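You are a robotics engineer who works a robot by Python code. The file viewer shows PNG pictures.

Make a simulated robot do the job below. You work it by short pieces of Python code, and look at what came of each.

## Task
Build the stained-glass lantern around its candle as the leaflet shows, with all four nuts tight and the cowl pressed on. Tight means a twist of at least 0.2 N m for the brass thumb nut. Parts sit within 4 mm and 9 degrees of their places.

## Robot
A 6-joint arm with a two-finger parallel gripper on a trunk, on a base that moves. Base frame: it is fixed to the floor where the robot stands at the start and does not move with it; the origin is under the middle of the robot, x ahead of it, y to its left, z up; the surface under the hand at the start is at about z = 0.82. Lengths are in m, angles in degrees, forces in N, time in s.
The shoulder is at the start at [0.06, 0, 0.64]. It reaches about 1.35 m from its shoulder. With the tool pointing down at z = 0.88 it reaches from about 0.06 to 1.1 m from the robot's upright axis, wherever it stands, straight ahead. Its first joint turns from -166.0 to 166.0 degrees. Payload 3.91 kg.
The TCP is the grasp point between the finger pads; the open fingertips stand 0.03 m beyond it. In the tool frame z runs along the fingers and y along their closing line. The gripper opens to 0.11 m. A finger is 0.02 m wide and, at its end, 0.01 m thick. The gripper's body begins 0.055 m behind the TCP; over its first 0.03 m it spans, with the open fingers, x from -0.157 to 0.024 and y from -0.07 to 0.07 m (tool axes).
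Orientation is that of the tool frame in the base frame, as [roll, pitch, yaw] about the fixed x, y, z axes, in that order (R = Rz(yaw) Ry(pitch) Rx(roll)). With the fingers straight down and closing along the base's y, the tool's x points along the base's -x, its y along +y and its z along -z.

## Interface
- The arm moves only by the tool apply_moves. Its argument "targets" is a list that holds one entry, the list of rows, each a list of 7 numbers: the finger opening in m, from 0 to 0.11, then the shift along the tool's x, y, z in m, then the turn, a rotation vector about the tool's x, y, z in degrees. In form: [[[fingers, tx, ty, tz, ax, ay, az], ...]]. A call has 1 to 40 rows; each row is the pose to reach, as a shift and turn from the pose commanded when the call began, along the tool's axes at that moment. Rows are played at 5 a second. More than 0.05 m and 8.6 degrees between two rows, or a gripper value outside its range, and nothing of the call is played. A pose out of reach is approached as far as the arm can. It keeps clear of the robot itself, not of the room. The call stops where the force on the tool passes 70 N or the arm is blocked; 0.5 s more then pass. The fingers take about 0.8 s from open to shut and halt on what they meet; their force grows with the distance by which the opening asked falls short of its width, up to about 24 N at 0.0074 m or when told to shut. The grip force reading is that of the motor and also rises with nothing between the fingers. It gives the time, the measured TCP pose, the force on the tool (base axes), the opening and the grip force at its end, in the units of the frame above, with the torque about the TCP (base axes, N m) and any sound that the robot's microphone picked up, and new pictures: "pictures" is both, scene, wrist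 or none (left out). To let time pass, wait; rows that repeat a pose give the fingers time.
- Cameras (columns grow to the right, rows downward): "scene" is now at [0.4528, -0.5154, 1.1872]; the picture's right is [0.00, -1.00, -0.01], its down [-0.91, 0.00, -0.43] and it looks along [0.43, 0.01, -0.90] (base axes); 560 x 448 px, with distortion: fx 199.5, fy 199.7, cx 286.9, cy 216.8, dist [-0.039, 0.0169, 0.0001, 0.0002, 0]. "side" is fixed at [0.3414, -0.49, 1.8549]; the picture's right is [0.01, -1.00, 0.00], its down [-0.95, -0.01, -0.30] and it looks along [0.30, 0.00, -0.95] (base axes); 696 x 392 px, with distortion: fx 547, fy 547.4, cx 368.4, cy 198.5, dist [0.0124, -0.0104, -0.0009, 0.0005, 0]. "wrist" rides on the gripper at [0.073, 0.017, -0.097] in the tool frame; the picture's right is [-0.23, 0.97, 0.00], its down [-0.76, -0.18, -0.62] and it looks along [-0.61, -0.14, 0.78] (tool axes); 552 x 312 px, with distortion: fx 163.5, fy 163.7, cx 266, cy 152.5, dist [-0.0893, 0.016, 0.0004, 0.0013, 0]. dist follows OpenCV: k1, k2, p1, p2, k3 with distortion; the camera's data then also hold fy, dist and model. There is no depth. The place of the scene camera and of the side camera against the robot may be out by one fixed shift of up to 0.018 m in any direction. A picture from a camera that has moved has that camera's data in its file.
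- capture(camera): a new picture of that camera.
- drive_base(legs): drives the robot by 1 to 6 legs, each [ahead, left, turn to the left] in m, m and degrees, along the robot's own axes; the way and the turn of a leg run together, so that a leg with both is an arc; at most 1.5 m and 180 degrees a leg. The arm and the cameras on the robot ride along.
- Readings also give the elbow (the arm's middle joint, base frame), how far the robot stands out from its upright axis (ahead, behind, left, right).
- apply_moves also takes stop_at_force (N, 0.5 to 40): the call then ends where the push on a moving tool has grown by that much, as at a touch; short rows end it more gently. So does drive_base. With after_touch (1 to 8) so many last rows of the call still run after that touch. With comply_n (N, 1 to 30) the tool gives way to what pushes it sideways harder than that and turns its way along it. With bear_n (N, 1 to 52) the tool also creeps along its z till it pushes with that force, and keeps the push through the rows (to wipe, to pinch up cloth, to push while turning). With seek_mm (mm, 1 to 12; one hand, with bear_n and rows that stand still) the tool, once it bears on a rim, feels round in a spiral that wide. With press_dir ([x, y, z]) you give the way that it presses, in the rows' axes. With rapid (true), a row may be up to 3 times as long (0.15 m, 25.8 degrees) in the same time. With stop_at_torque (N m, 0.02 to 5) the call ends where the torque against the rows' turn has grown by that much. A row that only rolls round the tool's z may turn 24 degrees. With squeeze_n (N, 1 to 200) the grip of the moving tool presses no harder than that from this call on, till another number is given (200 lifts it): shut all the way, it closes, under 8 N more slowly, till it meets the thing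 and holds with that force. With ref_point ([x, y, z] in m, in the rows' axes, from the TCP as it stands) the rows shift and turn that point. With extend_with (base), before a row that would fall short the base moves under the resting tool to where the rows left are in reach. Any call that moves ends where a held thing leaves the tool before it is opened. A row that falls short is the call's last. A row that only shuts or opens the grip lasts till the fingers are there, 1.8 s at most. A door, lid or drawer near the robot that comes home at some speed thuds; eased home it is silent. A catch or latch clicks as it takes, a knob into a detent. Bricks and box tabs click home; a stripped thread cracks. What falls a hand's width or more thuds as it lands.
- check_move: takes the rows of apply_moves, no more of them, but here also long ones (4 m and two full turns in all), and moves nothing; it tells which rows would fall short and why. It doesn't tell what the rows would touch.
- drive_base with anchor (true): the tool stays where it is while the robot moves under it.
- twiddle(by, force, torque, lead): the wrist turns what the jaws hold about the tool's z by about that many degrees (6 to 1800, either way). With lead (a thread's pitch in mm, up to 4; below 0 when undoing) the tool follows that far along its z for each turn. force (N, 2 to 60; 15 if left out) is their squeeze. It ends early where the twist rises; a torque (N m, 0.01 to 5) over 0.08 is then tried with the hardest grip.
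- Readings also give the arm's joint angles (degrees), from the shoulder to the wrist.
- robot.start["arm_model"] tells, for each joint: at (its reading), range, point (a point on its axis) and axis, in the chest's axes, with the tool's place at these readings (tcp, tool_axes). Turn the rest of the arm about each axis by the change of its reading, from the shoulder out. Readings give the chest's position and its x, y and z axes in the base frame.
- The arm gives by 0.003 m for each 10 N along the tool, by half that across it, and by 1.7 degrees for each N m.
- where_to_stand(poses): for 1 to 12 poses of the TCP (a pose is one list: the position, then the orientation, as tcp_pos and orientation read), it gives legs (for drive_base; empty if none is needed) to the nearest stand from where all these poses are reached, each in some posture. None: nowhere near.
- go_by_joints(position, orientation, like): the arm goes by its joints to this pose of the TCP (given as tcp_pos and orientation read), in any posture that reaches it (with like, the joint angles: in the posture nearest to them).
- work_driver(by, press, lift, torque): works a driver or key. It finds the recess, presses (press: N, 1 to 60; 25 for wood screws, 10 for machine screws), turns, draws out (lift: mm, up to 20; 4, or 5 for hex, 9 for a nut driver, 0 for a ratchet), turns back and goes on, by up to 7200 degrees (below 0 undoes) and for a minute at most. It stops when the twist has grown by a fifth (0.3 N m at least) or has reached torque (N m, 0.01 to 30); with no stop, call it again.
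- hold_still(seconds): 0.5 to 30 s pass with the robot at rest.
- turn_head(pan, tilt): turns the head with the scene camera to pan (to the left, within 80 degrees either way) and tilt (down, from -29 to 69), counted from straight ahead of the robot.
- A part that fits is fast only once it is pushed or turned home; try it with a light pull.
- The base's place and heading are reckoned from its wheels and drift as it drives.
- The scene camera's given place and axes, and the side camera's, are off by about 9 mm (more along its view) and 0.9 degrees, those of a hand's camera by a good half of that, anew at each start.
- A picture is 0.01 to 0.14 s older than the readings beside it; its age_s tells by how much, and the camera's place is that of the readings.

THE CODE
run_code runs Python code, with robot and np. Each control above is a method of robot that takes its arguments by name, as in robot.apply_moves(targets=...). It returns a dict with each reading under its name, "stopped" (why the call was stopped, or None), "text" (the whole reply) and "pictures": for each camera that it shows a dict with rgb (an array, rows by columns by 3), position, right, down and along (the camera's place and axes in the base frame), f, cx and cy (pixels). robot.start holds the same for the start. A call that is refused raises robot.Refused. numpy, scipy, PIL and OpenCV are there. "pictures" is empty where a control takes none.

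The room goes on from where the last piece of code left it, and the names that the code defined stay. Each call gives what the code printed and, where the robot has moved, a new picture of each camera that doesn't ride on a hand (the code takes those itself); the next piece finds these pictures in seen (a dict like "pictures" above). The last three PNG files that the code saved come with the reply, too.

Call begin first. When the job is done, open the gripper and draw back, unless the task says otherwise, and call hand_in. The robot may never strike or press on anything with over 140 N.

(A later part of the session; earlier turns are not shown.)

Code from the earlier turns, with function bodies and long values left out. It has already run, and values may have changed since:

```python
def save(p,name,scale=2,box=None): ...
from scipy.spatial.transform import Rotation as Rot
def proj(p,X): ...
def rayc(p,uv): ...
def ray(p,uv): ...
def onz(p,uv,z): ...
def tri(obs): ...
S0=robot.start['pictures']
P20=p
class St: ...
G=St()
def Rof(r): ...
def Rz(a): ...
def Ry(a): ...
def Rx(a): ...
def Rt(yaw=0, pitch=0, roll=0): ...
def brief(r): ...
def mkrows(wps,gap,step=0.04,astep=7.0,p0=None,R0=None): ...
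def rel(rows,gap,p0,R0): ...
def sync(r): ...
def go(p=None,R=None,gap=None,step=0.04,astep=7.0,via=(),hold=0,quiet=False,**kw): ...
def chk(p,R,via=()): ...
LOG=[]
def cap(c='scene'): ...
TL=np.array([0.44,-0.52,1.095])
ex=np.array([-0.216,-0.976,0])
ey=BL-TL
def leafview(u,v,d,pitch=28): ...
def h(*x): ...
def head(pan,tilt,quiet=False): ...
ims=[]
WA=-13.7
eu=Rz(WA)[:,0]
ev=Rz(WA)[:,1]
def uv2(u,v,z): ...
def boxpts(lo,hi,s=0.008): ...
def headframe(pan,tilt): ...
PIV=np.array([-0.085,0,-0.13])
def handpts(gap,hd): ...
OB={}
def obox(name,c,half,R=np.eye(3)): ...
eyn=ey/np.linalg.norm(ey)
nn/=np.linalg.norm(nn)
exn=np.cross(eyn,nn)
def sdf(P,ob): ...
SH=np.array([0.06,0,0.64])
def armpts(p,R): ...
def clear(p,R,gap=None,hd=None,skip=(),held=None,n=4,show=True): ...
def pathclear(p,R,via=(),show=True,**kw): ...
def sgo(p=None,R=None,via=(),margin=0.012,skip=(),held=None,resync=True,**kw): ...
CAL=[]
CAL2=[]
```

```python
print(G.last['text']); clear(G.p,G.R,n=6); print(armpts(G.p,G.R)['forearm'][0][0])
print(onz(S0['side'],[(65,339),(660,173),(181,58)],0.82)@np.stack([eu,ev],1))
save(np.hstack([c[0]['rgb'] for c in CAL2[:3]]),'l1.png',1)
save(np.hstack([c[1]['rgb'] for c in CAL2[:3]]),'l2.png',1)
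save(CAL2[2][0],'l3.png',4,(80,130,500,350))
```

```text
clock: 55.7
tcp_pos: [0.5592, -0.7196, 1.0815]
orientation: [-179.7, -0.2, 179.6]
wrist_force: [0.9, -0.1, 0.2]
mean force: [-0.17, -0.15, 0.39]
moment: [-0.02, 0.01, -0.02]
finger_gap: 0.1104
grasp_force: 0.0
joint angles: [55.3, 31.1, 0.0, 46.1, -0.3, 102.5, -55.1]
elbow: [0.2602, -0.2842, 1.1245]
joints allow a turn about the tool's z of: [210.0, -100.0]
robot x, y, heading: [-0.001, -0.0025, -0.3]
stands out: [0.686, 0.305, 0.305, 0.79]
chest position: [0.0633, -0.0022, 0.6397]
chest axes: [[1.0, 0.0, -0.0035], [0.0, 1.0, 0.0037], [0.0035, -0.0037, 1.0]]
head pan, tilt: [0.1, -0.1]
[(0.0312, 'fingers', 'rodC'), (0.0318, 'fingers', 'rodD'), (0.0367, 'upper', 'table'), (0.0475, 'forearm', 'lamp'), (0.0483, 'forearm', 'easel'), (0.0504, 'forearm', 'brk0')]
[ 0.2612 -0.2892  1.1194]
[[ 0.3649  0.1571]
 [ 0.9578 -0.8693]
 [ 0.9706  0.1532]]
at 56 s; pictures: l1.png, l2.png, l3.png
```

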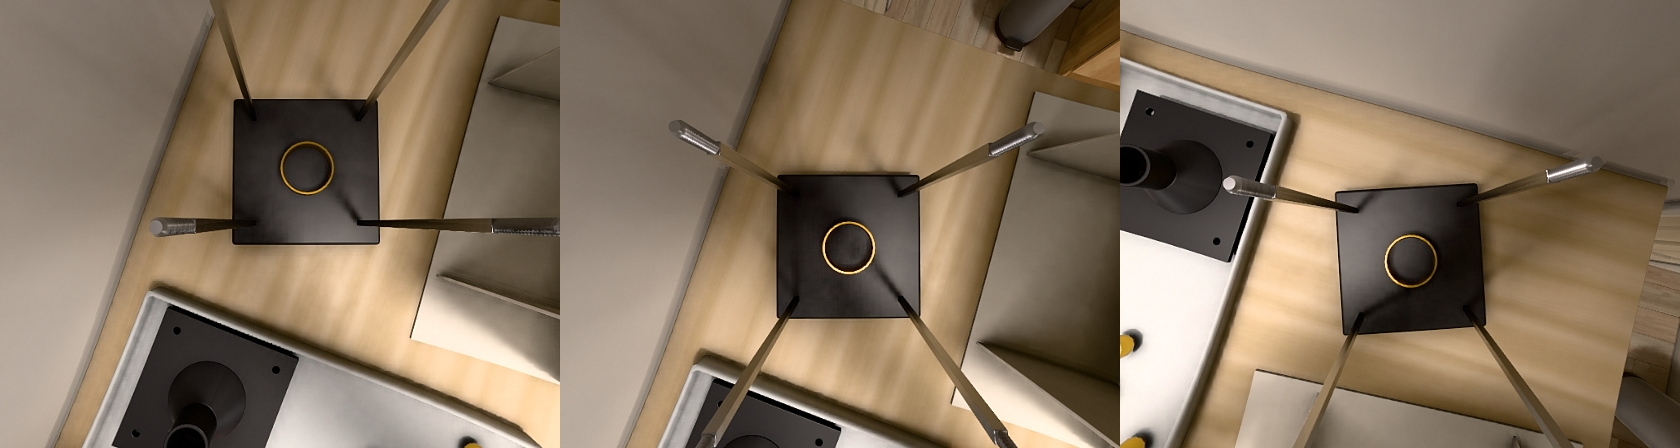

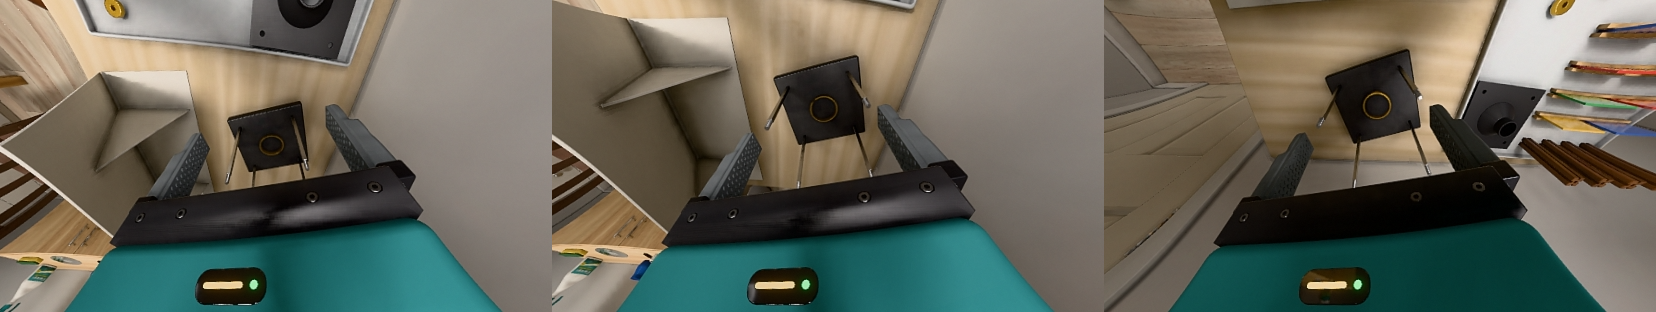

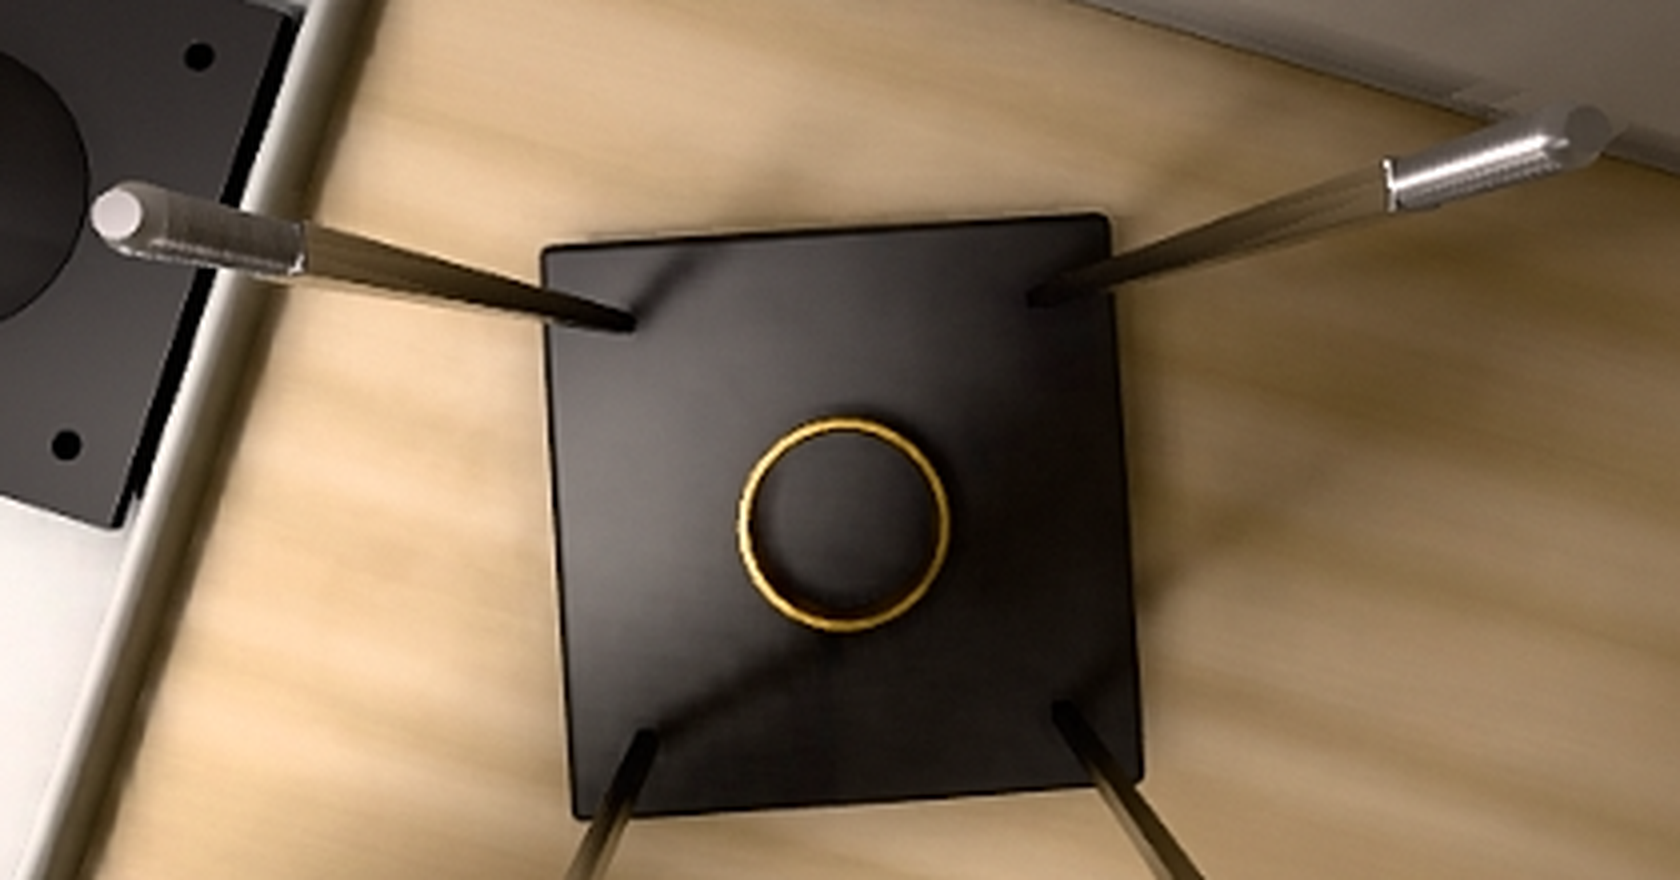

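```python
obox('table',uv2(0.665,-0.356,0.41),[0.30,0.515,0.412],Rz(WA))
sgo((0.5,-0.35,1.10),Rt(-14),via=[((0.58,-0.55,1.10),Rt(0))])
keys={'candle':((0.623,-0.726,0.945),Rt(-87)),'paneR':((0.626,-0.787,0.935),Rt(3)),'paneFar':((0.686,-0.723,0.935),Rt(-87)),'paneNear':((0.56,-0.728,0.935),Rt(-87)),
 'postB':((0.689,-0.784,1.14),Rt(-87,20)),'postBlow':((0.689,-0.784,0.96),Rt(-87,20)),'nutB':((0.689,-0.784,1.035),Rt(-87)),'nutD':((0.562,-0.789,1.035),Rt(-87)),
 'post0':((0.885,-0.152,0.95),Rt(-14,30)),'post3':((0.827,-0.3425,0.95),Rt(-14,30)),'pane0':((0.80,-0.12,0.91),Rt(76)),'cand0':((0.51,-0.08,0.93),Rt(76)),'nut3':((0.40,-0.41,0.855),Rt(76))}
SH0=SH.copy()
for u_ in (0.06,0.12):
  for v_ in (0,-0.1,-0.2,-0.3,-0.4,-0.5):
    SH=uv2(u_,v_,0.64); row=[]
    for k,(p_,R_) in keys.items():
        o=[x for x in clear(p_,R_,show=False) if x[1] in('forearm','upper') and x[2] in ('easel','table')][0]
        row.append('%s %.3f%s'%(k,o[0],o[2][0]))
    print(u_,v_,' '.join(row))
SH=SH0
```

```text
t 58.7 tcp [ 0.4974 -0.3522  1.0999] ori [180.0, 0.2, 166.1] F [-0.4, -0.9, -0.4] M [0.0, 0.02, -0.02] gap 0.1104 gf 0.1 stop None
   > joints allow a turn about the tool's z of: [190.0, -140.0]
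0.06 0 candle -0.025e paneR -0.060e paneFar -0.014e paneNear -0.019e postB -0.009e postBlow -0.007e nutB -0.031t nutD 0.001e post0 0.160t post3 0.162t pane0 0.153t cand0 0.235t nut3 0.042e
0.06 -0.1 candle -0.008e paneR -0.029e paneFar -0.023e paneNear -0.006e postB 0.007e postBlow -0.014e nutB -0.043e nutD 0.037e post0 0.155t post3 0.166t pane0 0.148t cand0 0.235t nut3 0.042e
0.06 -0.2 candle 0.004e paneR -0.010e paneFar -0.011e paneNear 0.001e postB 0.045e postBlow -0.003e nutB 0.002e nutD 0.057e post0 0.146t post3 0.165t pane0 0.138t cand0 0.235t nut3 0.042e
0.06 -0.3 candle 0.012e paneR 0.002e paneFar -0.001e paneNear 0.006e postB 0.069e postBlow 0.006e nutB 0.026e nutD 0.068e post0 0.132t post3 0.156e pane0 0.123t cand0 0.228t nut3 0.042e
0.06 -0.4 candle 0.015e paneR 0.007e paneFar 0.005e paneNear 0.007e postB 0.082e postBlow 0.013e nutB 0.040e nutD 0.073e post0 0.113t post3 0.119e pane0 0.104t cand0 0.212t nut3 0.042e
0.06 -0.5 candle 0.017e paneR 0.011e paneFar 0.008e paneNear 0.008e postB 0.087e postBlow 0.014e nutB 0.047e nutD 0.077e post0 0.087t post3 0.082e pane0 0.077t cand0 0.197t nut3 0.042e
0.12 0 candle -0.005e paneR -0.035e paneFar 0.007e paneNear -0.009e postB 0.017t postBlow 0.014e nutB -0.024e nutD 0.021e post0 0.128t post3 0.129t pane0 0.122t cand0 0.175t nut3 0.042e
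0.12 -0.1 candle 0.005e paneR -0.011e paneFar -0.001e paneNear 0.002e postB 0.054e postBlow 0.007e nutB -0.003e nutD 0.050e post0 0.123t post3 0.133t pane0 0.116t cand0 0.175t nut3 0.042e
0.12 -0.2 candle 0.014e paneR 0.004e paneFar 0.005e paneNear 0.007e postB 0.072e postBlow 0.012e nutB 0.027e nutD 0.065e post0 0.114t post3 0.132t pane0 0.107t cand0 0.175t nut3 0.042e
0.12 -0.3 candle 0.020e paneR 0.012e paneFar 0.012e paneNear 0.010e postB 0.089e postBlow 0.019e nutB 0.045e nutD 0.074e post0 0.101t post3 0.127t pane0 0.095t cand0 0.175t nut3 0.042e
0.12 -0.4 candle 0.022e paneR 0.016e paneFar 0.017e paneNear 0.010e postB 0.099e postBlow 0.023e nutB 0.056e nutD 0.078e post0 0.086t post3 0.115e pane0 0.079t cand0 0.164t nut3 0.042e
0.12 -0.5 candle 0.023e paneR 0.019e paneFar 0.018e paneNear 0.010e postB 0.104e postBlow 0.025e nutB 0.062e nutD 0.080e post0 0.066t post3 0.077e pane0 0.058t cand0 0.149t nut3 0.042e
at 59 s; pictures: scene, side
```

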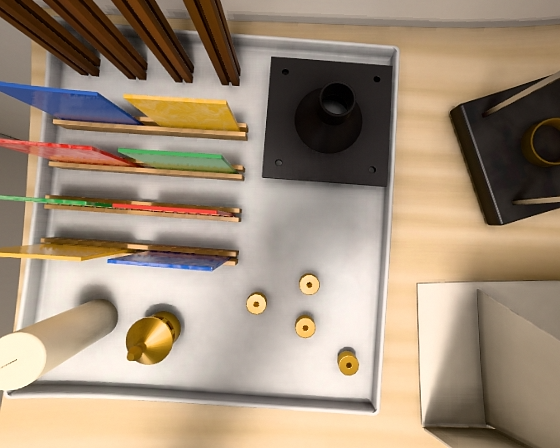

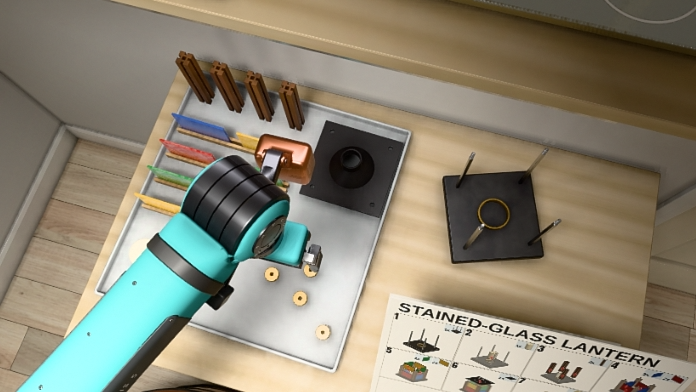

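```python
from scipy.optimize import least_squares
print('floor things (u,v):',onz(P20,[(300,312),(351,309),(270,352),(445,284),(487,270),(385,378)],0)@np.stack([eu,ev],1))
picks=[]
def add(p,off,d):
    for k,uv in d.items(): picks.append((p,k,np.array(uv,float)-off-0.0))
add(CAL[0][0],(0,0),dict(H0=(324,64),H1=(452,74),H2=(445.5,202),H3=(315.5,191),N0=(283,388.5),N1=(356.5,362),N2=(351,423)))
add(CAL[1][0],(560,0),dict(N0=(801,343.5),N1=(846,408),N2=(787.5,419),H3=(998,322)))
add(CAL[2][0],(1120,0),dict(N0=(1317,252),N1=(1279,320),N2=(1245,271),N3=(1164,271),H3=(1423,423)))
add(CAL[3][0],(0,448),dict(H0=(454,658),H1=(549,730),H2=(477,824),H3=(384,751),N0=(263,881)))
add(CAL[4][0],(560,448),dict(H1=(707,509),H2=(828,547),H3=(786,670),H0=(664,630),N1=(958.5,669),N2=(1012,689),N0=(967,746),N3=(1074,644)))
add(CAL[5][0],(1120,448),dict(N3=(1431,488.5),N2=(1458,558),N1=(1425.5,605),N0=(1500,617),H2=(1271,702),H3=(1382,774),H1=(1195,816),H0=(1308.5,889)))
add(CAL[0][1],(0,0),dict(N3=(170,14),N2=(219,39),N0=(263.5,49),N1=(228,76),H3=(273,148),H2=(220,153)))
add(CAL[1][1],(552,0),dict(N1=(809,43),N2=(842,25),N0=(842,75),H2=(703,49),H3=(753,111),H1=(656,87),H0=(705,136)))
add(CAL[2][1],(1104,0),dict(N1=(1434,77),N2=(1453,99),N0=(1417,115),N3=(1492.5,91),H3=(1344,39)))
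add(CAL[3][1],(0,312),dict(H2=(159,390),H3=(223,414),H1=(156,440),H0=(209,463)))
add(CAL[4][1],(552,312),dict(N0=(763,422),N1=(780,451)))
add(CAL[5][1],(1104,312),dict(H0=(1376,400),H1=(1481,349),N0=(1344,469),N1=(1375,467),N2=(1367,483)))
add(CAL2[0][0],(0,0),dict(H1=(177,330.5),H2=(275.5,370),H0=(136,433),TA=(156,228),RC=(307,167.5)))
add(CAL2[1][0],(560,0),dict(H1=(720,402),H2=(819,442),TB=(676,126.5),TD=(1038,128),RC=(848.5,247.5)))
add(CAL2[2][0],(1120,0),dict(H1=(1250,144),H2=(1216.5,241),H0=(1150,111.5),TA=(1229.3,184),TB=(1596.5,162.5),RC=(1411,261)))
add(CAL2[0][1],(0,0),dict(RC=(271,145),H2=(262,33)))
add(CAL2[1][1],(552,0),dict(RC=(823,109),TA=(868,105),TC=(767,128)))
add(CAL2[2][1],(1104,0),dict(RC=(1377,104),TC=(1421,98),TD=(1321,124)))
COR={'scene':np.zeros(12),'wrist':np.zeros(12),'side':np.zeros(12)}
def corr(p,c=None,extra=None):
    c=COR[p['cam']] if c is None else c
    A=np.stack([p['right'],p['down'],p['along']],1); U,_,Vt=np.linalg.svd(A); A=U@Vt
    pos=p['position']+A@c[3:6]+p['R']@c[6:9]+c[9:12]
    A=A@Rot.from_rotvec(c[:3]).as_matrix()
    if extra is not None:
        A=Rot.from_rotvec(extra[:3]).as_matrix()@A; pos=pos+extra[3:]
    q={k:p[k] for k in ('f','fy','cx','cy','dist','rgb')}; q.update(position=pos,right=A[:,0],down=A[:,1],along=A[:,2]); return q
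names=sorted({k for _,k,_ in picks})
X0=np.array([tri([(p,uv) for p,k,uv in picks if k==n])[0] for n in names])
def res(x):
    cs=np.r_[x[:6],0,0,0,x[12:15]]; cw=np.r_[x[6:12],np.zeros(6)]; X=x[15:].reshape(-1,3); out=[]
    for p,k,uv in picks: out.append(proj(corr(p,cs if p['cam']=='scene' else cw),X[names.index(k)])[0]-uv)
    return np.r_[np.concatenate(out),x[:3]/0.02,x[3:6]/0.015,x[6:9]/0.01,x[9:12]/0.005,x[12:15]/0.012]
sol=least_squares(res,np.r_[np.zeros(15),X0.ravel()],loss='soft_l1')
x=sol.x; print('scene rot',np.degrees(x[:3]),'t',x[3:6],'base shift',x[12:15]); print('wrist rot',np.degrees(x[6:9]),'t',x[9:12])
rr=res(x)[:-15].reshape(-1,2); print('rms',np.sqrt((rr**2).mean()))
for (p,k,uv),e in zip(picks,rr):
    if np.abs(e).max()>1.0: print(p['id'],p['cam'],k,e)
PT=dict(zip(names,x[15:].reshape(-1,3)))
for k,v in PT.items(): print(k,v)
```

```text
floor things (u,v): [[-0.6643 -0.7934]
 [-0.5458 -1.1609]
 [-1.1512 -0.6633]
 [-0.1707 -1.7462]
 [ 0.0075 -1.9748]
 [-1.2396 -1.7469]]
scene rot [ 1.3798  0.3923 -0.5843] t [-0.001   0.0047  0.0067] base shift [ 0.0009  0.0088 -0.01  ]
wrist rot [-0.0165  0.183   0.1691] t [ 0.0022  0.0008 -0.0013]
rms 6.910787315176276
22 wrist H3 [-1.8531 -2.8561]
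22 wrist H2 [-2.0206 -0.3971]
24 wrist H3 [-2.9699  0.8837]
24 wrist H1 [ 1.3935 -1.447 ]
24 wrist H0 [ 2.0247 -0.2095]
26 wrist N1 [0.583  1.0164]
28 wrist H2 [1.2382 2.0996]
28 wrist H3 [-0.9972  2.0024]
28 wrist H1 [1.1909 3.3118]
28 wrist H0 [-0.181 -2.524]
32 wrist H0 [ 32.2686 -86.3592]
32 wrist H1 [-1.3527  0.4346]
35 scene H1 [1.1933 1.6473]
38 wrist RC [0.195  1.1753]
38 wrist TD [-1.5672  0.5113]
H0 [ 0.7907 -0.4117  0.8428]
H1 [ 0.7555 -0.527   0.8423]
H2 [ 0.6405 -0.4902  0.8424]
H3 [ 0.6767 -0.3757  0.8425]
N0 [ 0.5095 -0.307   0.8391]
N1 [ 0.5174 -0.3781  0.8389]
N2 [ 0.4658 -0.3604  0.8392]
N3 [ 0.4058 -0.4031  0.839 ]
RC [ 0.6208 -0.7172  0.8505]
TA [ 0.6769 -0.6527  1.0091]
TB [ 0.6846 -0.7731  1.0094]
TC [ 0.5579 -0.6613  1.0108]
TD [ 0.5639 -0.7812  1.0086]
at 59 s; pictures: none, as the robot has not moved
```

```python
picks=[q for q in picks if not (q[0]['id']==32 and q[1]=='H0')]
COR['scene']=np.r_[x[:6],0,0,0,x[12:15]]; COR['wrist']=np.r_[x[6:12],np.zeros(6)]
sgo(uv2(0.1,-0.45,1.2),Rt(-14),via=[((0.4,-0.3,1.2),Rt(-14))],hold=2)
f1=cap('scene'); save(f1,'l1.png',2)
sgo(uv2(-0.05,-0.5,1.0),Rt(-14),hold=2)
f2=cap('scene'); save(f2,'l2.png',2)
```

```text
t 62.9 tcp [-0.0074 -0.4599  1.1996] ori [179.9, 0.0, 166.1] F [0.8, -1.4, -0.7] M [0.01, 0.01, -0.01] gap 0.1104 gf 0.0 stop None
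   > mean force: [-0.64, -0.1, 0.14]
   > joints allow a turn about the tool's z of: [240.0, -70.0]
t 64.9 tcp [-0.1694 -0.4712  0.9993] ori [179.9, 0.1, 166.1] F [0.2, -0.1, -0.6] M [-0.01, 0.0, -0.01] gap 0.1104 gf 0.0 stop None
   > mean force: [-0.81, -0.48, -0.6]
   > joints allow a turn about the tool's z of: [270.0, -70.0]
at 65 s; pictures: scene, side, l1.png, l2.png
```

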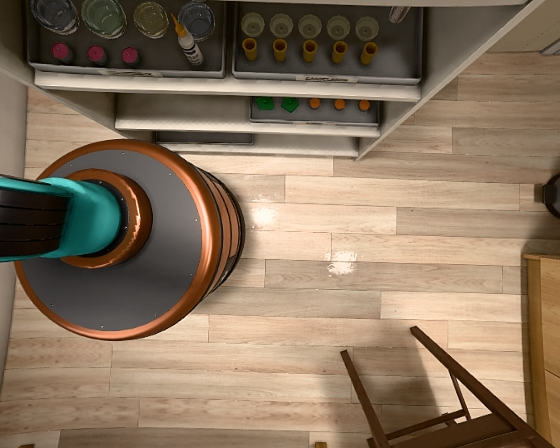

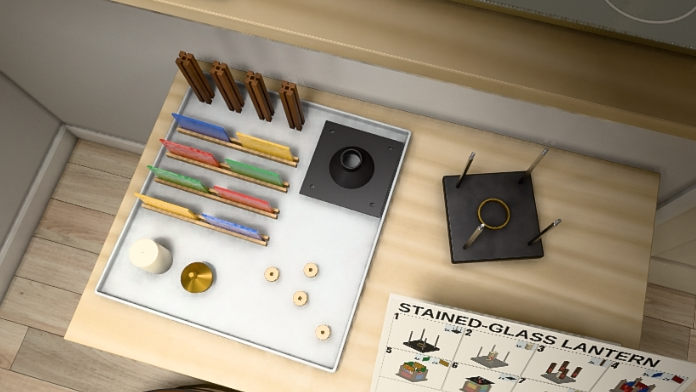

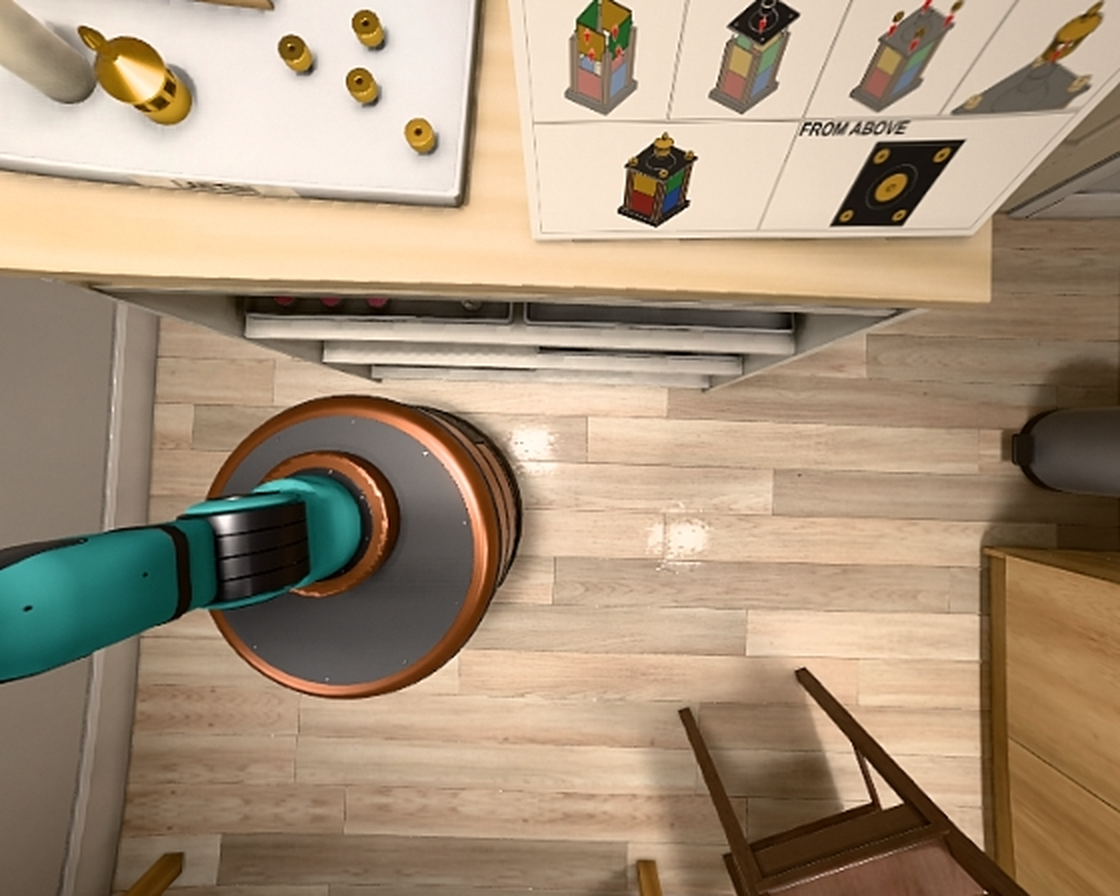

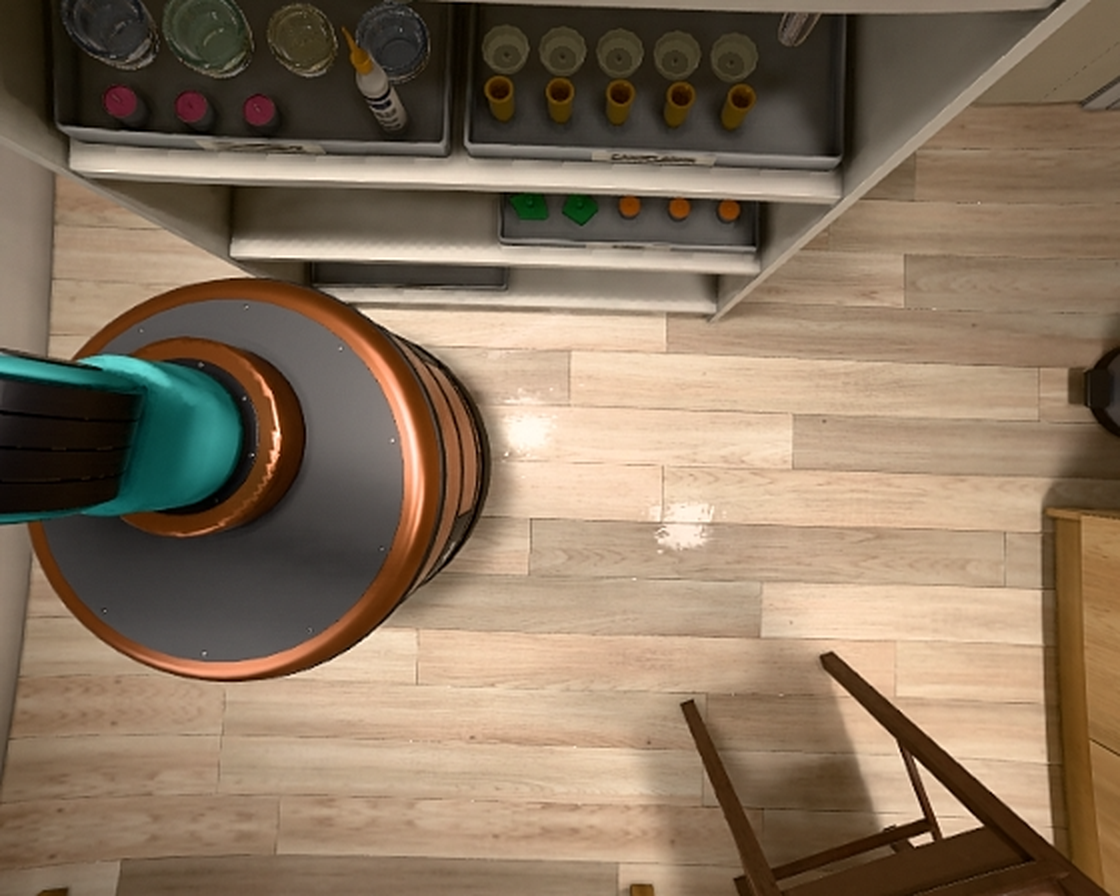

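```python
UV=np.stack([eu,ev,[0,0,1]],1)
c1,c2=corr(f1),corr(f2)
for nm,u1,u2 in [('foot R',h(706,392),h(711,320)),('shelf2 R',h(741,376),h(758,275)),('shelf3 R',h(794,354),h(838,203)),('shelf3 L',h(247,336),h(72,172)),('chair1',h(684,710),h(687,703)),('chair2',h(801,670),h(827,655))]:
    X,e=tri([(c1,u1),(c2,u2)]); print(nm,X@UV,e)
print('table front',onz(c1,[h(990,303),h(400,290)],0.82)@UV)
print([(p['id'],p['cam'],np.round(p['tcp'],2).tolist(),p['head']) for p in LOG[:22]])
L2,L6,L7=LOG[2],LOG[6],LOG[7]
print('TL',tri([(corr(L2),h(291,339)),(corr(L6),h(573,653)),(corr(L7),h(725,543))]))
print('TR',tri([(corr(L2),h(974,338)),(corr(L7),h(1075,488)),(corr(LOG[5]),(1057/2.5-0.3,2/2.5))]))
print('BL',tri([(corr(L2),h(344,764)),(corr(LOG[4]),(418/2.5-.3,1012/2.5-.3)),(c1,h(533,239))]))
a,a2=corr(L6),corr(L7)
for nm,u1,u2 in [('shelf right front lower',(829,247),(913,149)),('lampL',(146,261),(76,108)),('lampR',(747,261),(842,160)),('upL',(289,329),(244,236)),('upR',(717,333),(736,243)),('brkLtip',(139,274),(40,130)),('brkLroot',(277,291),(222,180)),('brkRtip',(781,275),(851,178)),('brkRroot',(724,292),(747,197)),('switch',(805,413),(803,323))]:
    X,e=tri([(a,h(*u1)),(a2,h(*u2))]); print(nm,X@UV,e)
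```

```text
foot R [ 0.3599 -0.8277  0.0235] [array([-0.3, -0. ]), array([ 0.3, -0. ])]
shelf2 R [ 0.3646 -0.8266  0.2762] [array([-0.1, -0. ]), array([0.1, 0. ])]
shelf3 R [ 0.3678 -0.8317  0.4917] [array([-0.1, -0. ]), array([0.1, 0. ])]
shelf3 L [0.3907 0.1427 0.5022] [array([-0.5,  0.3]), array([ 1. , -0.3])]
chair1 [-0.6042 -0.7817 -0.023 ] [array([0.1, 0. ]), array([-0.1, -0. ])]
chair2 [-0.4782 -1.1353 -0.013 ] [array([0. , 0.1]), array([-0.1, -0.1])]
table front [[ 0.3433 -0.8394  0.82  ]
 [ 0.3502 -0.2733  0.82  ]]
[(0, 'scene', [0.29, -0.52, 1.16], [0.1, -28.6]), (1, 'wrist', [0.29, -0.52, 1.16], [0.1, -28.6]), (2, 'scene', [0.05, -0.6, 1.12], [0.1, -28.6]), (3, 'wrist', [0.05, -0.6, 1.12], [0.1, -28.6]), (4, 'scene', [0.1, -0.53, 0.91], [0.1, -28.6]), (5, 'scene', [0.08, -0.8, 0.95], [0.1, -28.6]), (6, 'scene', [0.1, -0.45, 1.2], [0.1, -28.6]), (7, 'scene', [0.15, -0.25, 1.2], [0.1, -28.6]), (8, 'scene', [0.45, -0.25, 1.1], [0.1, -28.6]), (9, 'wrist', [0.45, -0.25, 1.1], [0.1, -28.6]), (10, 'side', [0.45, -0.25, 1.1], [0.1, -28.6]), (11, 'scene', [0.45, -0.25, 1.1], [0.1, 0.0]), (12, 'side', [0.45, -0.25, 1.1], [0.1, 0.0]), (13, 'scene', [0.45, -0.25, 1.1], [-39.9, 0.0]), (14, 'side', [0.45, -0.25, 1.1], [-39.9, 0.0]), (15, 'scene', [0.45, -0.25, 1.1], [-80.1, 0.0]), (16, 'side', [0.45, -0.25, 1.1], [-80.1, 0.0]), (17, 'scene', [0.45, -0.25, 1.1], [-80.1, 19.9]), (18, 'side', [0.45, -0.25, 1.1], [-80.1, 19.9]), (19, 'scene', [0.45, -0.25, 1.1], [-80.1, -28.7]), (20, 'side', [0.45, -0.25, 1.1], [-80.1, -28.7]), (21, 'scene', [0.55, -0.33, 1.03], [0.1, -0.1])]
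TL (array([ 0.4382, -0.514 ,  1.0859]), [array([-0.3, -0.8]), array([0.5, 0.3]), array([-0.4,  0.4])])
TR (array([ 0.348 , -0.9245,  1.0852]), [array([-0. , -0.2]), array([0.2, 0. ]), array([-0.4,  0.7])])
BL (array([ 0.2906, -0.4823,  0.8265]), [array([0.4, 0.3]), array([-0.7, -0.2]), array([-0.1, -0.1])])
shelf right front lower [ 0.6952 -0.6229  1.4007] [array([-0. ,  0.4]), array([ 0.2, -0.4])]
lampL [0.7184 0.048  1.3891] [array([0.1, 0.1]), array([-0.2, -0.3])]
lampR [ 0.6977 -0.55    1.3883] [array([-0. ,  0.1]), array([ 0. , -0.1])]
upL [0.9607 0.0893 1.3209] [array([0.1, 0.3]), array([-0.2, -0.4])]
upR [ 0.9479 -0.6092  1.321 ] [array([0. , 0.1]), array([ 0. , -0.1])]
brkLtip [0.7572 0.1012 1.3813] [array([0.1, 0.2]), array([-0.3, -0.3])]
brkLroot [0.9433 0.0862 1.3798] [array([0.1, 0.1]), array([-0.1, -0.2])]
brkRtip [ 0.7382 -0.6019  1.3819] [array([-0. ,  0.1]), array([ 0. , -0.1])]
brkRroot [ 0.9426 -0.6123  1.3834] [array([-0. , -0.4]), array([-0. ,  0.4])]
switch [ 0.9436 -0.7657  1.1953] [array([0. , 0.3]), array([ 0. , -0.2])]
at 65 s; pictures: none, as the robot has not moved
```

```python
head(0,-29)
sgo((0.33,0.05,1.22),Rt(0),via=[((-0.05,-0.47,1.2),Rt(-14)),((0.25,-0.35,1.22),Rt(-14))])
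tgt=uv2(0.04,-0.33,0); cur=G.last['robot x, y, heading']; print(tgt,cur)
d=Rz(14.7)@(tgt-np.array([cur[0],cur[1],0])); print(d)
r=robot.drive_base(legs=[[0,0,-14.7-cur[2]],[0,float(d[1]),0],[float(d[0]),0,0]]); G.last=r; sync(r); print(r['text'])
```

```text
[0.1, -28.5] cam in tool [-0.1651 -0.0004 -0.0363] along [-0.4762  0.0027  0.8793] right [ 0.0002 -1.      0.0032] None [0.3, -0.5, 0.0]
t 72.8 tcp [0.3335 0.0458 1.2182] ori [180.0, 0.0, 179.6] F [0.0, -0.2, -0.5] M [0.01, 0.0, -0.04] gap 0.1104 gf 0.0 stop None
   > joints allow a turn about the tool's z of: [130.0, -150.0]
[-0.0393 -0.3301  0.    ] [-0.001, -0.0025, -0.3]
[ 0.0461 -0.3266  0.    ]
clock: 76.6
tcp_pos: [0.2979, -0.3643, 1.2183]
orientation: [-179.9, -0.1, 165.1]
wrist_force: [0.3, -0.4, -0.7]
moment: [-0.01, 0.02, -0.01]
finger_gap: 0.1104
grasp_force: 0.1
joint angles: [-9.7, -26.3, 0.0, 96.0, -0.1, 110.3, 10.0]
elbow: [-0.1989, -0.3235, 1.1916]
robot x, y, heading: [-0.0381, -0.3305, -14.9]
stands out: [0.497, 0.305, 0.305, 0.305]
chest position: [0.0218, -0.3404, 0.6394]
chest axes: [[0.9676, -0.2524, -0.0008], [0.2524, 0.9676, 0.0], [0.0008, -0.0002, 1.0]]
head pan, tilt: [0.1, -28.5]
at 77 s; pictures: scene, side
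```

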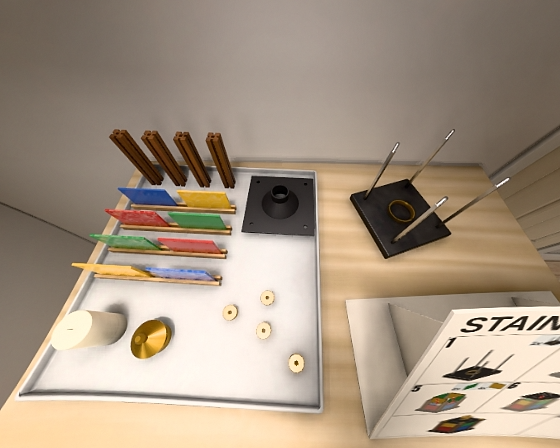

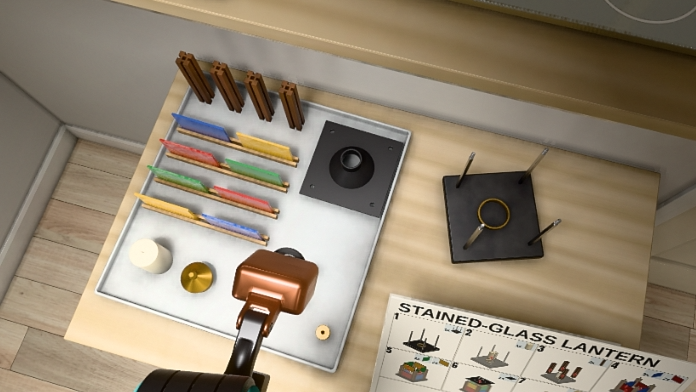

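```python
SH=np.array([0.0218,-0.3404,0.6394])
def armpts(p,R):
    w=p-0.205*R[:,2]; d=w-SH; L=np.linalg.norm(d); l1,l2=0.595,0.549
    x=(l1*l1-l2*l2+L*L)/(2*L); y=np.sqrt(max(l1*l1-x*x,0)); e1=d/L; e2=np.array([0,0,1.])-e1*e1[2]; e2/=np.linalg.norm(e2)
    e=SH+e1*x+e2*y; f=(w-e)/np.linalg.norm(w-e); up=np.array([0,0,1.])-f*f[2]; up/=np.linalg.norm(up); e_=e+0.046*up
    t=np.linspace(0,1,25)[:,None]; fa=e_+(w-e_)*t; ua=SH+(e-SH)*t
    ax=np.cross(w-e_,R[:,2]); ax/=np.linalg.norm(ax)+1e-9
    return {'wrist':(np.array([w,w+ax*0.025,w-ax*0.025,w+0.05*R[:,2]]),0.05),'forearm':(fa[12:],0.05),'forearm0':(fa[:12],0.065),'upper':(ua,0.075)}
uvo=lambda u,v,z: Rz(-13.7)@np.array([u,v,z])
WA=-14.75; eu=Rz(WA)[:,0]; ev=Rz(WA)[:,1]; UV=Rz(WA)
print('upL',uvo(0.9607,0.0893,0)@UV,'upR',uvo(0.9479,-0.6092,0)@UV,'shelf',uvo(0.6952,-0.6229,0)@UV,'lamp',uvo(0.7184,0.048,0)@UV,uvo(0.6977,-0.55,0)@UV)
obox('wall',uv2(0.965+0.1,-0.3,1.2),[0.1,2,1.2],UV)
obox('table',uv2(0.66,-0.335,0.41),[0.305,0.505,0.412],UV)
obox('shelf',uv2(0.838,0.02,1.412),[0.132,0.635,0.012],UV)
obox('lamp',uv2(0.728,-0.238,1.396),[0.022,0.305,0.009],UV)
for v_ in (0.107,-0.592):
    obox('brk%d'%(v_>0),uv2(0.855,v_,1.391),[0.11,0.008,0.011],UV); obox('upr%d'%(v_>0),uv2(0.962,v_,1.5),[0.012,0.012,0.185],UV)
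TL=np.array([0.4382,-0.514,1.0859]); TR=np.array([0.348,-0.9245,1.0852]); BL=np.array([0.2906,-0.4823,0.8265])
exn=(TR-TL)/np.linalg.norm(TR-TL); nn=np.cross(exn,BL-TL); nn/=np.linalg.norm(nn); eyn=np.cross(nn,exn)
obox('easel',(TR+BL)/2,[0.214,0.153,0.004],np.stack([exn,eyn,nn],1))
for n_ in 'ABCD': obox('rod'+n_,[*PT['T'+n_][:2],0.915],[0.004,0.004,0.097])
obox('switch',uvo(0.95,-0.7657,1.195),[0.014,0.045,0.045],UV)
p=cap('scene'); c=corr(p)
for k in ['N0','N1','N2','N3','TA','TB','TC','TD','RC']: print(k,proj(c,PT[k])[0])
def snap(tag=''):
    G.last=robot.hold_still(seconds=0.5)
    return cap('scene'),cap('wrist')
M=[]
M.append(snap())
for p_,R_,hd in [((0.50,-0.22,1.04),Rt(-15,0),(0,-29)),((0.60,-0.20,1.04),Rt(-15,0),(0,-29)),((0.63,-0.24,1.06),Rt(-15,0),(0,0)),((0.56,-0.22,1.03),Rt(50,0),(0,0)),((0.56,-0.25,1.03),Rt(130,0),(0,0))]:
    if tuple(np.round(G.last['head pan, tilt'],0))!=hd: head(*hd,quiet=True)
    sgo(p_,R_); M.append(snap())
def mosaic(L,n=3,name='l1.png',scale=1):
    ims=[(q['rgb'] if isinstance(q,dict) else q) for q in L]
    while len(ims)%n: ims.append(np.zeros_like(ims[0]))
    save(np.vstack([np.hstack(ims[i:i+n]) for i in range(0,len(ims),n)]),name,scale)
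mosaic([m[0] for m in M]); mosaic([m[1] for m in M],name='l2.png')
```

```text
upL [0.9589 0.1069 0.    ] upR [ 0.9589 -0.5917  0.    ] shelf [ 0.7065 -0.6101  0.    ] lamp [0.7174 0.0612 0.    ] [ 0.7077 -0.5371  0.    ]
N0 [229.307  312.6747]
N1 [266.8613 297.9572]
N2 [262.9855 331.0408]
N3 [296.0059 363.9319]
TA [397.7988 143.2082]
TB [453.7668 130.0139]
TC [446.9334 196.8673]
TD [509.8328 179.0251]
RC [401.429  210.9491]
t 80.7 tcp [ 0.5006 -0.2188  1.0401] ori [-179.9, -0.1, 165.1] F [-0.8, -0.2, 0.6] M [0.0, 0.01, 0.02] gap 0.1104 gf 0.0 stop None
   > joints allow a turn about the tool's z of: [140.0, -200.0]
t 83.4 tcp [ 0.6006 -0.2001  1.0413] ori [-179.8, -0.1, 165.1] F [0.8, -0.1, -0.3] M [0.0, -0.01, -0.01] gap 0.1104 gf 0.0 stop None
   > joints allow a turn about the tool's z of: [140.0, -200.0]
t 86.2 tcp [ 0.6296 -0.2411  1.0597] ori [179.8, 0.1, 164.8] F [0.8, -0.1, 0.3] M [0.02, -0.03, -0.02] gap 0.1104 gf 0.1 stop None
   > joints allow a turn about the tool's z of: [140.0, -190.0]
t 89.3 tcp [ 0.5602 -0.2209  1.0296] ori [-179.7, 0.0, -130.1] F [0.2, 1.0, -0.5] M [-0.02, 0.01, -0.01] gap 0.1104 gf 0.0 stop None
   > joints allow a turn about the tool's z of: [210.0, -130.0]
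t 92.7 tcp [ 0.559  -0.2493  1.031 ] ori [-179.9, 0.4, -49.8] F [0.6, -0.1, -0.2] M [0.02, -0.01, 0.05] gap 0.1104 gf 0.1 stop None
   > joints allow a turn about the tool's z of: [290.0, -50.0]
at 93 s; pictures: scene, side, l1.png, l2.png
```

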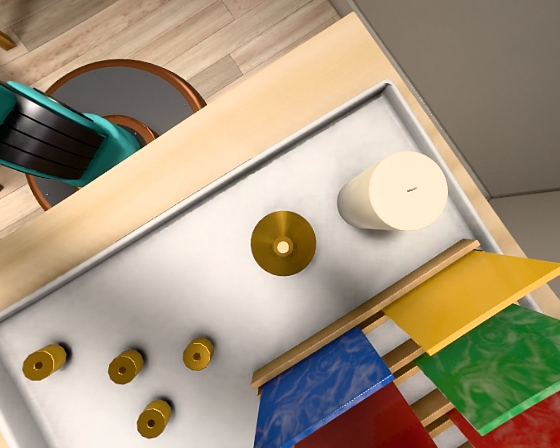

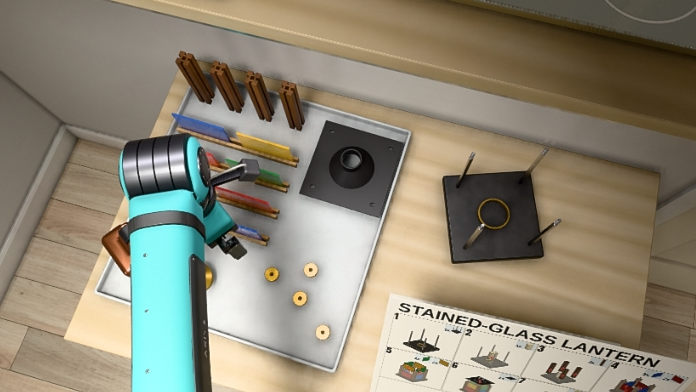

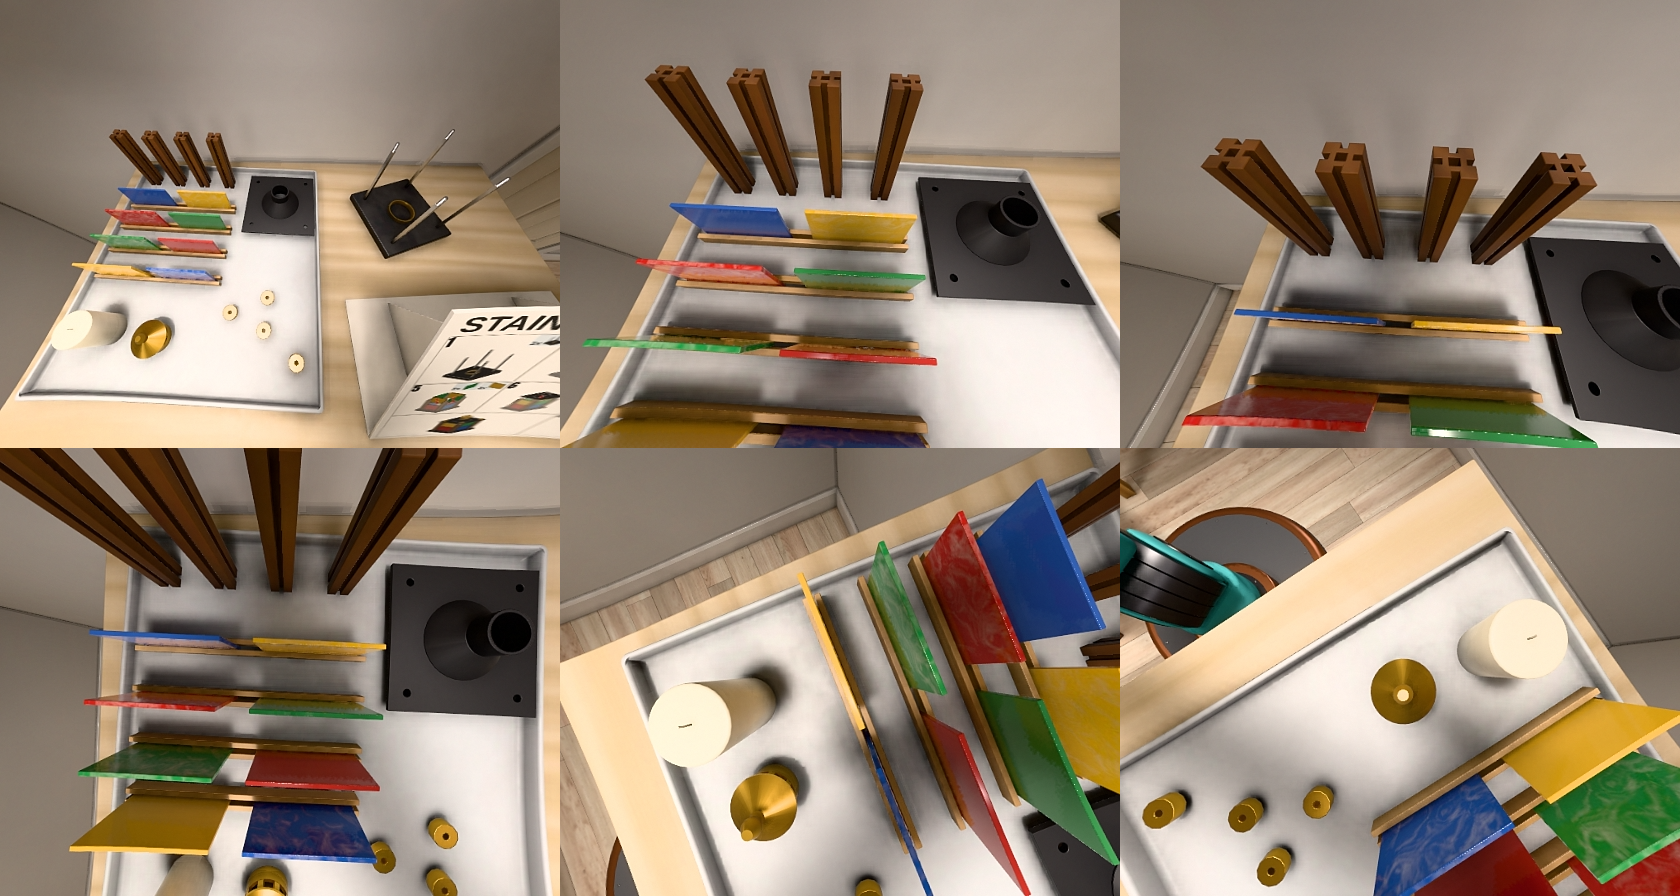

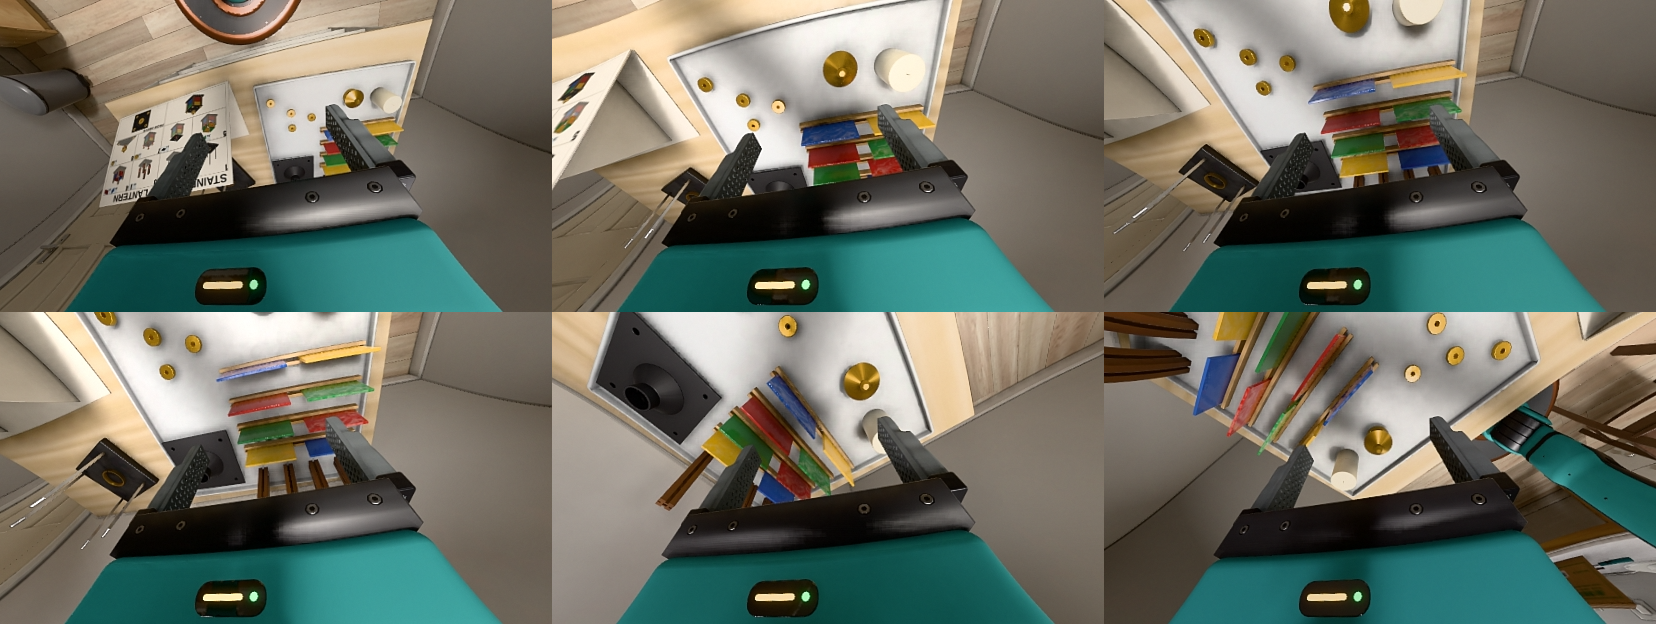

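```python
def view(p_,R_,hd,via=(),**kw):
    if np.abs(np.array(G.last['head pan, tilt'])-hd).max()>1.5:
        o=clear(np.array(G.last['tcp_pos']),Rof(G.last),hd=hd,show=False); assert o[0][0]>0.01,o[:3]
        head(*hd,quiet=True)
    sgo(p_,R_,via=via,quiet=True,**kw); M.append(snap()); return M[-1]
n0=len(M)
view((0.66,-0.28,1.05),Rt(-15),(0,-29))
view((0.69,-0.16,1.05),Rt(-15),(0,-29))
view((0.70,-0.40,1.05),Rt(60),(0,-29),via=[((0.66,-0.3,1.05),Rt(20))])
view((0.63,-0.52,1.075),Rt(-87),(0,0),via=[((0.62,-0.40,1.075),Rt(-15))])
view((0.62,-0.62,1.09),Rt(-87),(0,0))
view((0.55,-0.72,1.10),Rt(0),(0,0),via=[((0.6,-0.7,1.10),Rt(-20))])
view((0.62,-0.82,1.09),Rt(93),(0,0),via=[((0.6,-0.72,1.10),Rt(60))])
view((0.73,-0.72,1.09),Rt(130),(0,0))
view((0.62,-0.68,1.075),Rt(93),(0,0))
mosaic([m[0] for m in M[n0:]]); mosaic([m[1] for m in M[n0:]],name='l2.png')
save(M[n0][0],'l3.png',3,(0,0,560,300))
```

```text
Traceback (most recent call last):
  File "code21", line 15, in <module>
    view((0.73,-0.72,1.09),Rt(130),(0,0))
    ~~~~^^^^^^^^^^^^^^^^^^^^^^^^^^^^^^^^^
  File "code21", line 6, in view
    sgo(p_,R_,via=via,quiet=True,**kw); M.append(snap()); return M[-1]
    ~~~^^^^^^^^^^^^^^^^^^^^^^^^^^^^^^^
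  File "code12", line 75, in sgo
    if out[0][0]<margin: raise RuntimeError('too near: %s'%out[:4])
                         ^^^^^^^^^^^^^^^^^^^^^^^^^^^^^^^^^^^^^^^^^^
RuntimeError: too near: [(-0.0112, 'wcam', 'wall'), (0.0157, 'body', 'wall'), (0.0199, 'wrist', 'wall'), (0.0238, 'fingers', 'wall')]
at 122 s; pictures: scene, side
```

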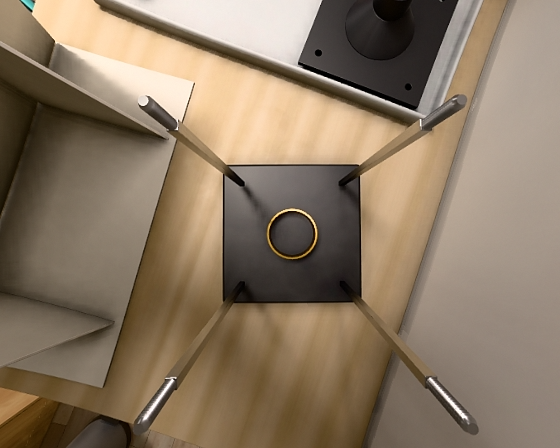

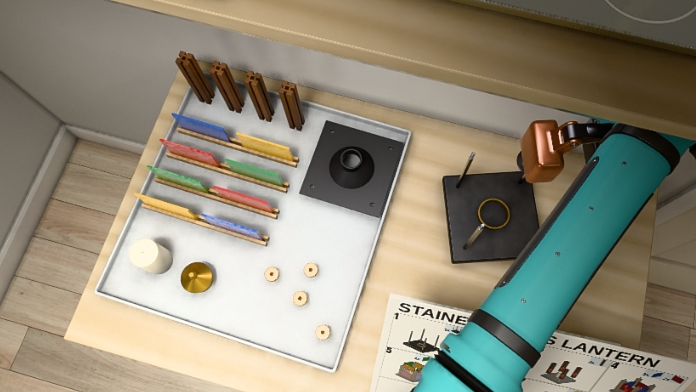

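```python
view((0.62,-0.68,1.075),Rt(93),(0,0))
mosaic([m[0] for m in M[n0:]]); mosaic([m[1] for m in M[n0:]],name='l2.png')
save(M[n0][0],'l3.png',3,(0,50,560,350))
```

```text
at 124 s; pictures: scene, side, l1.png, l2.png, l3.png
```

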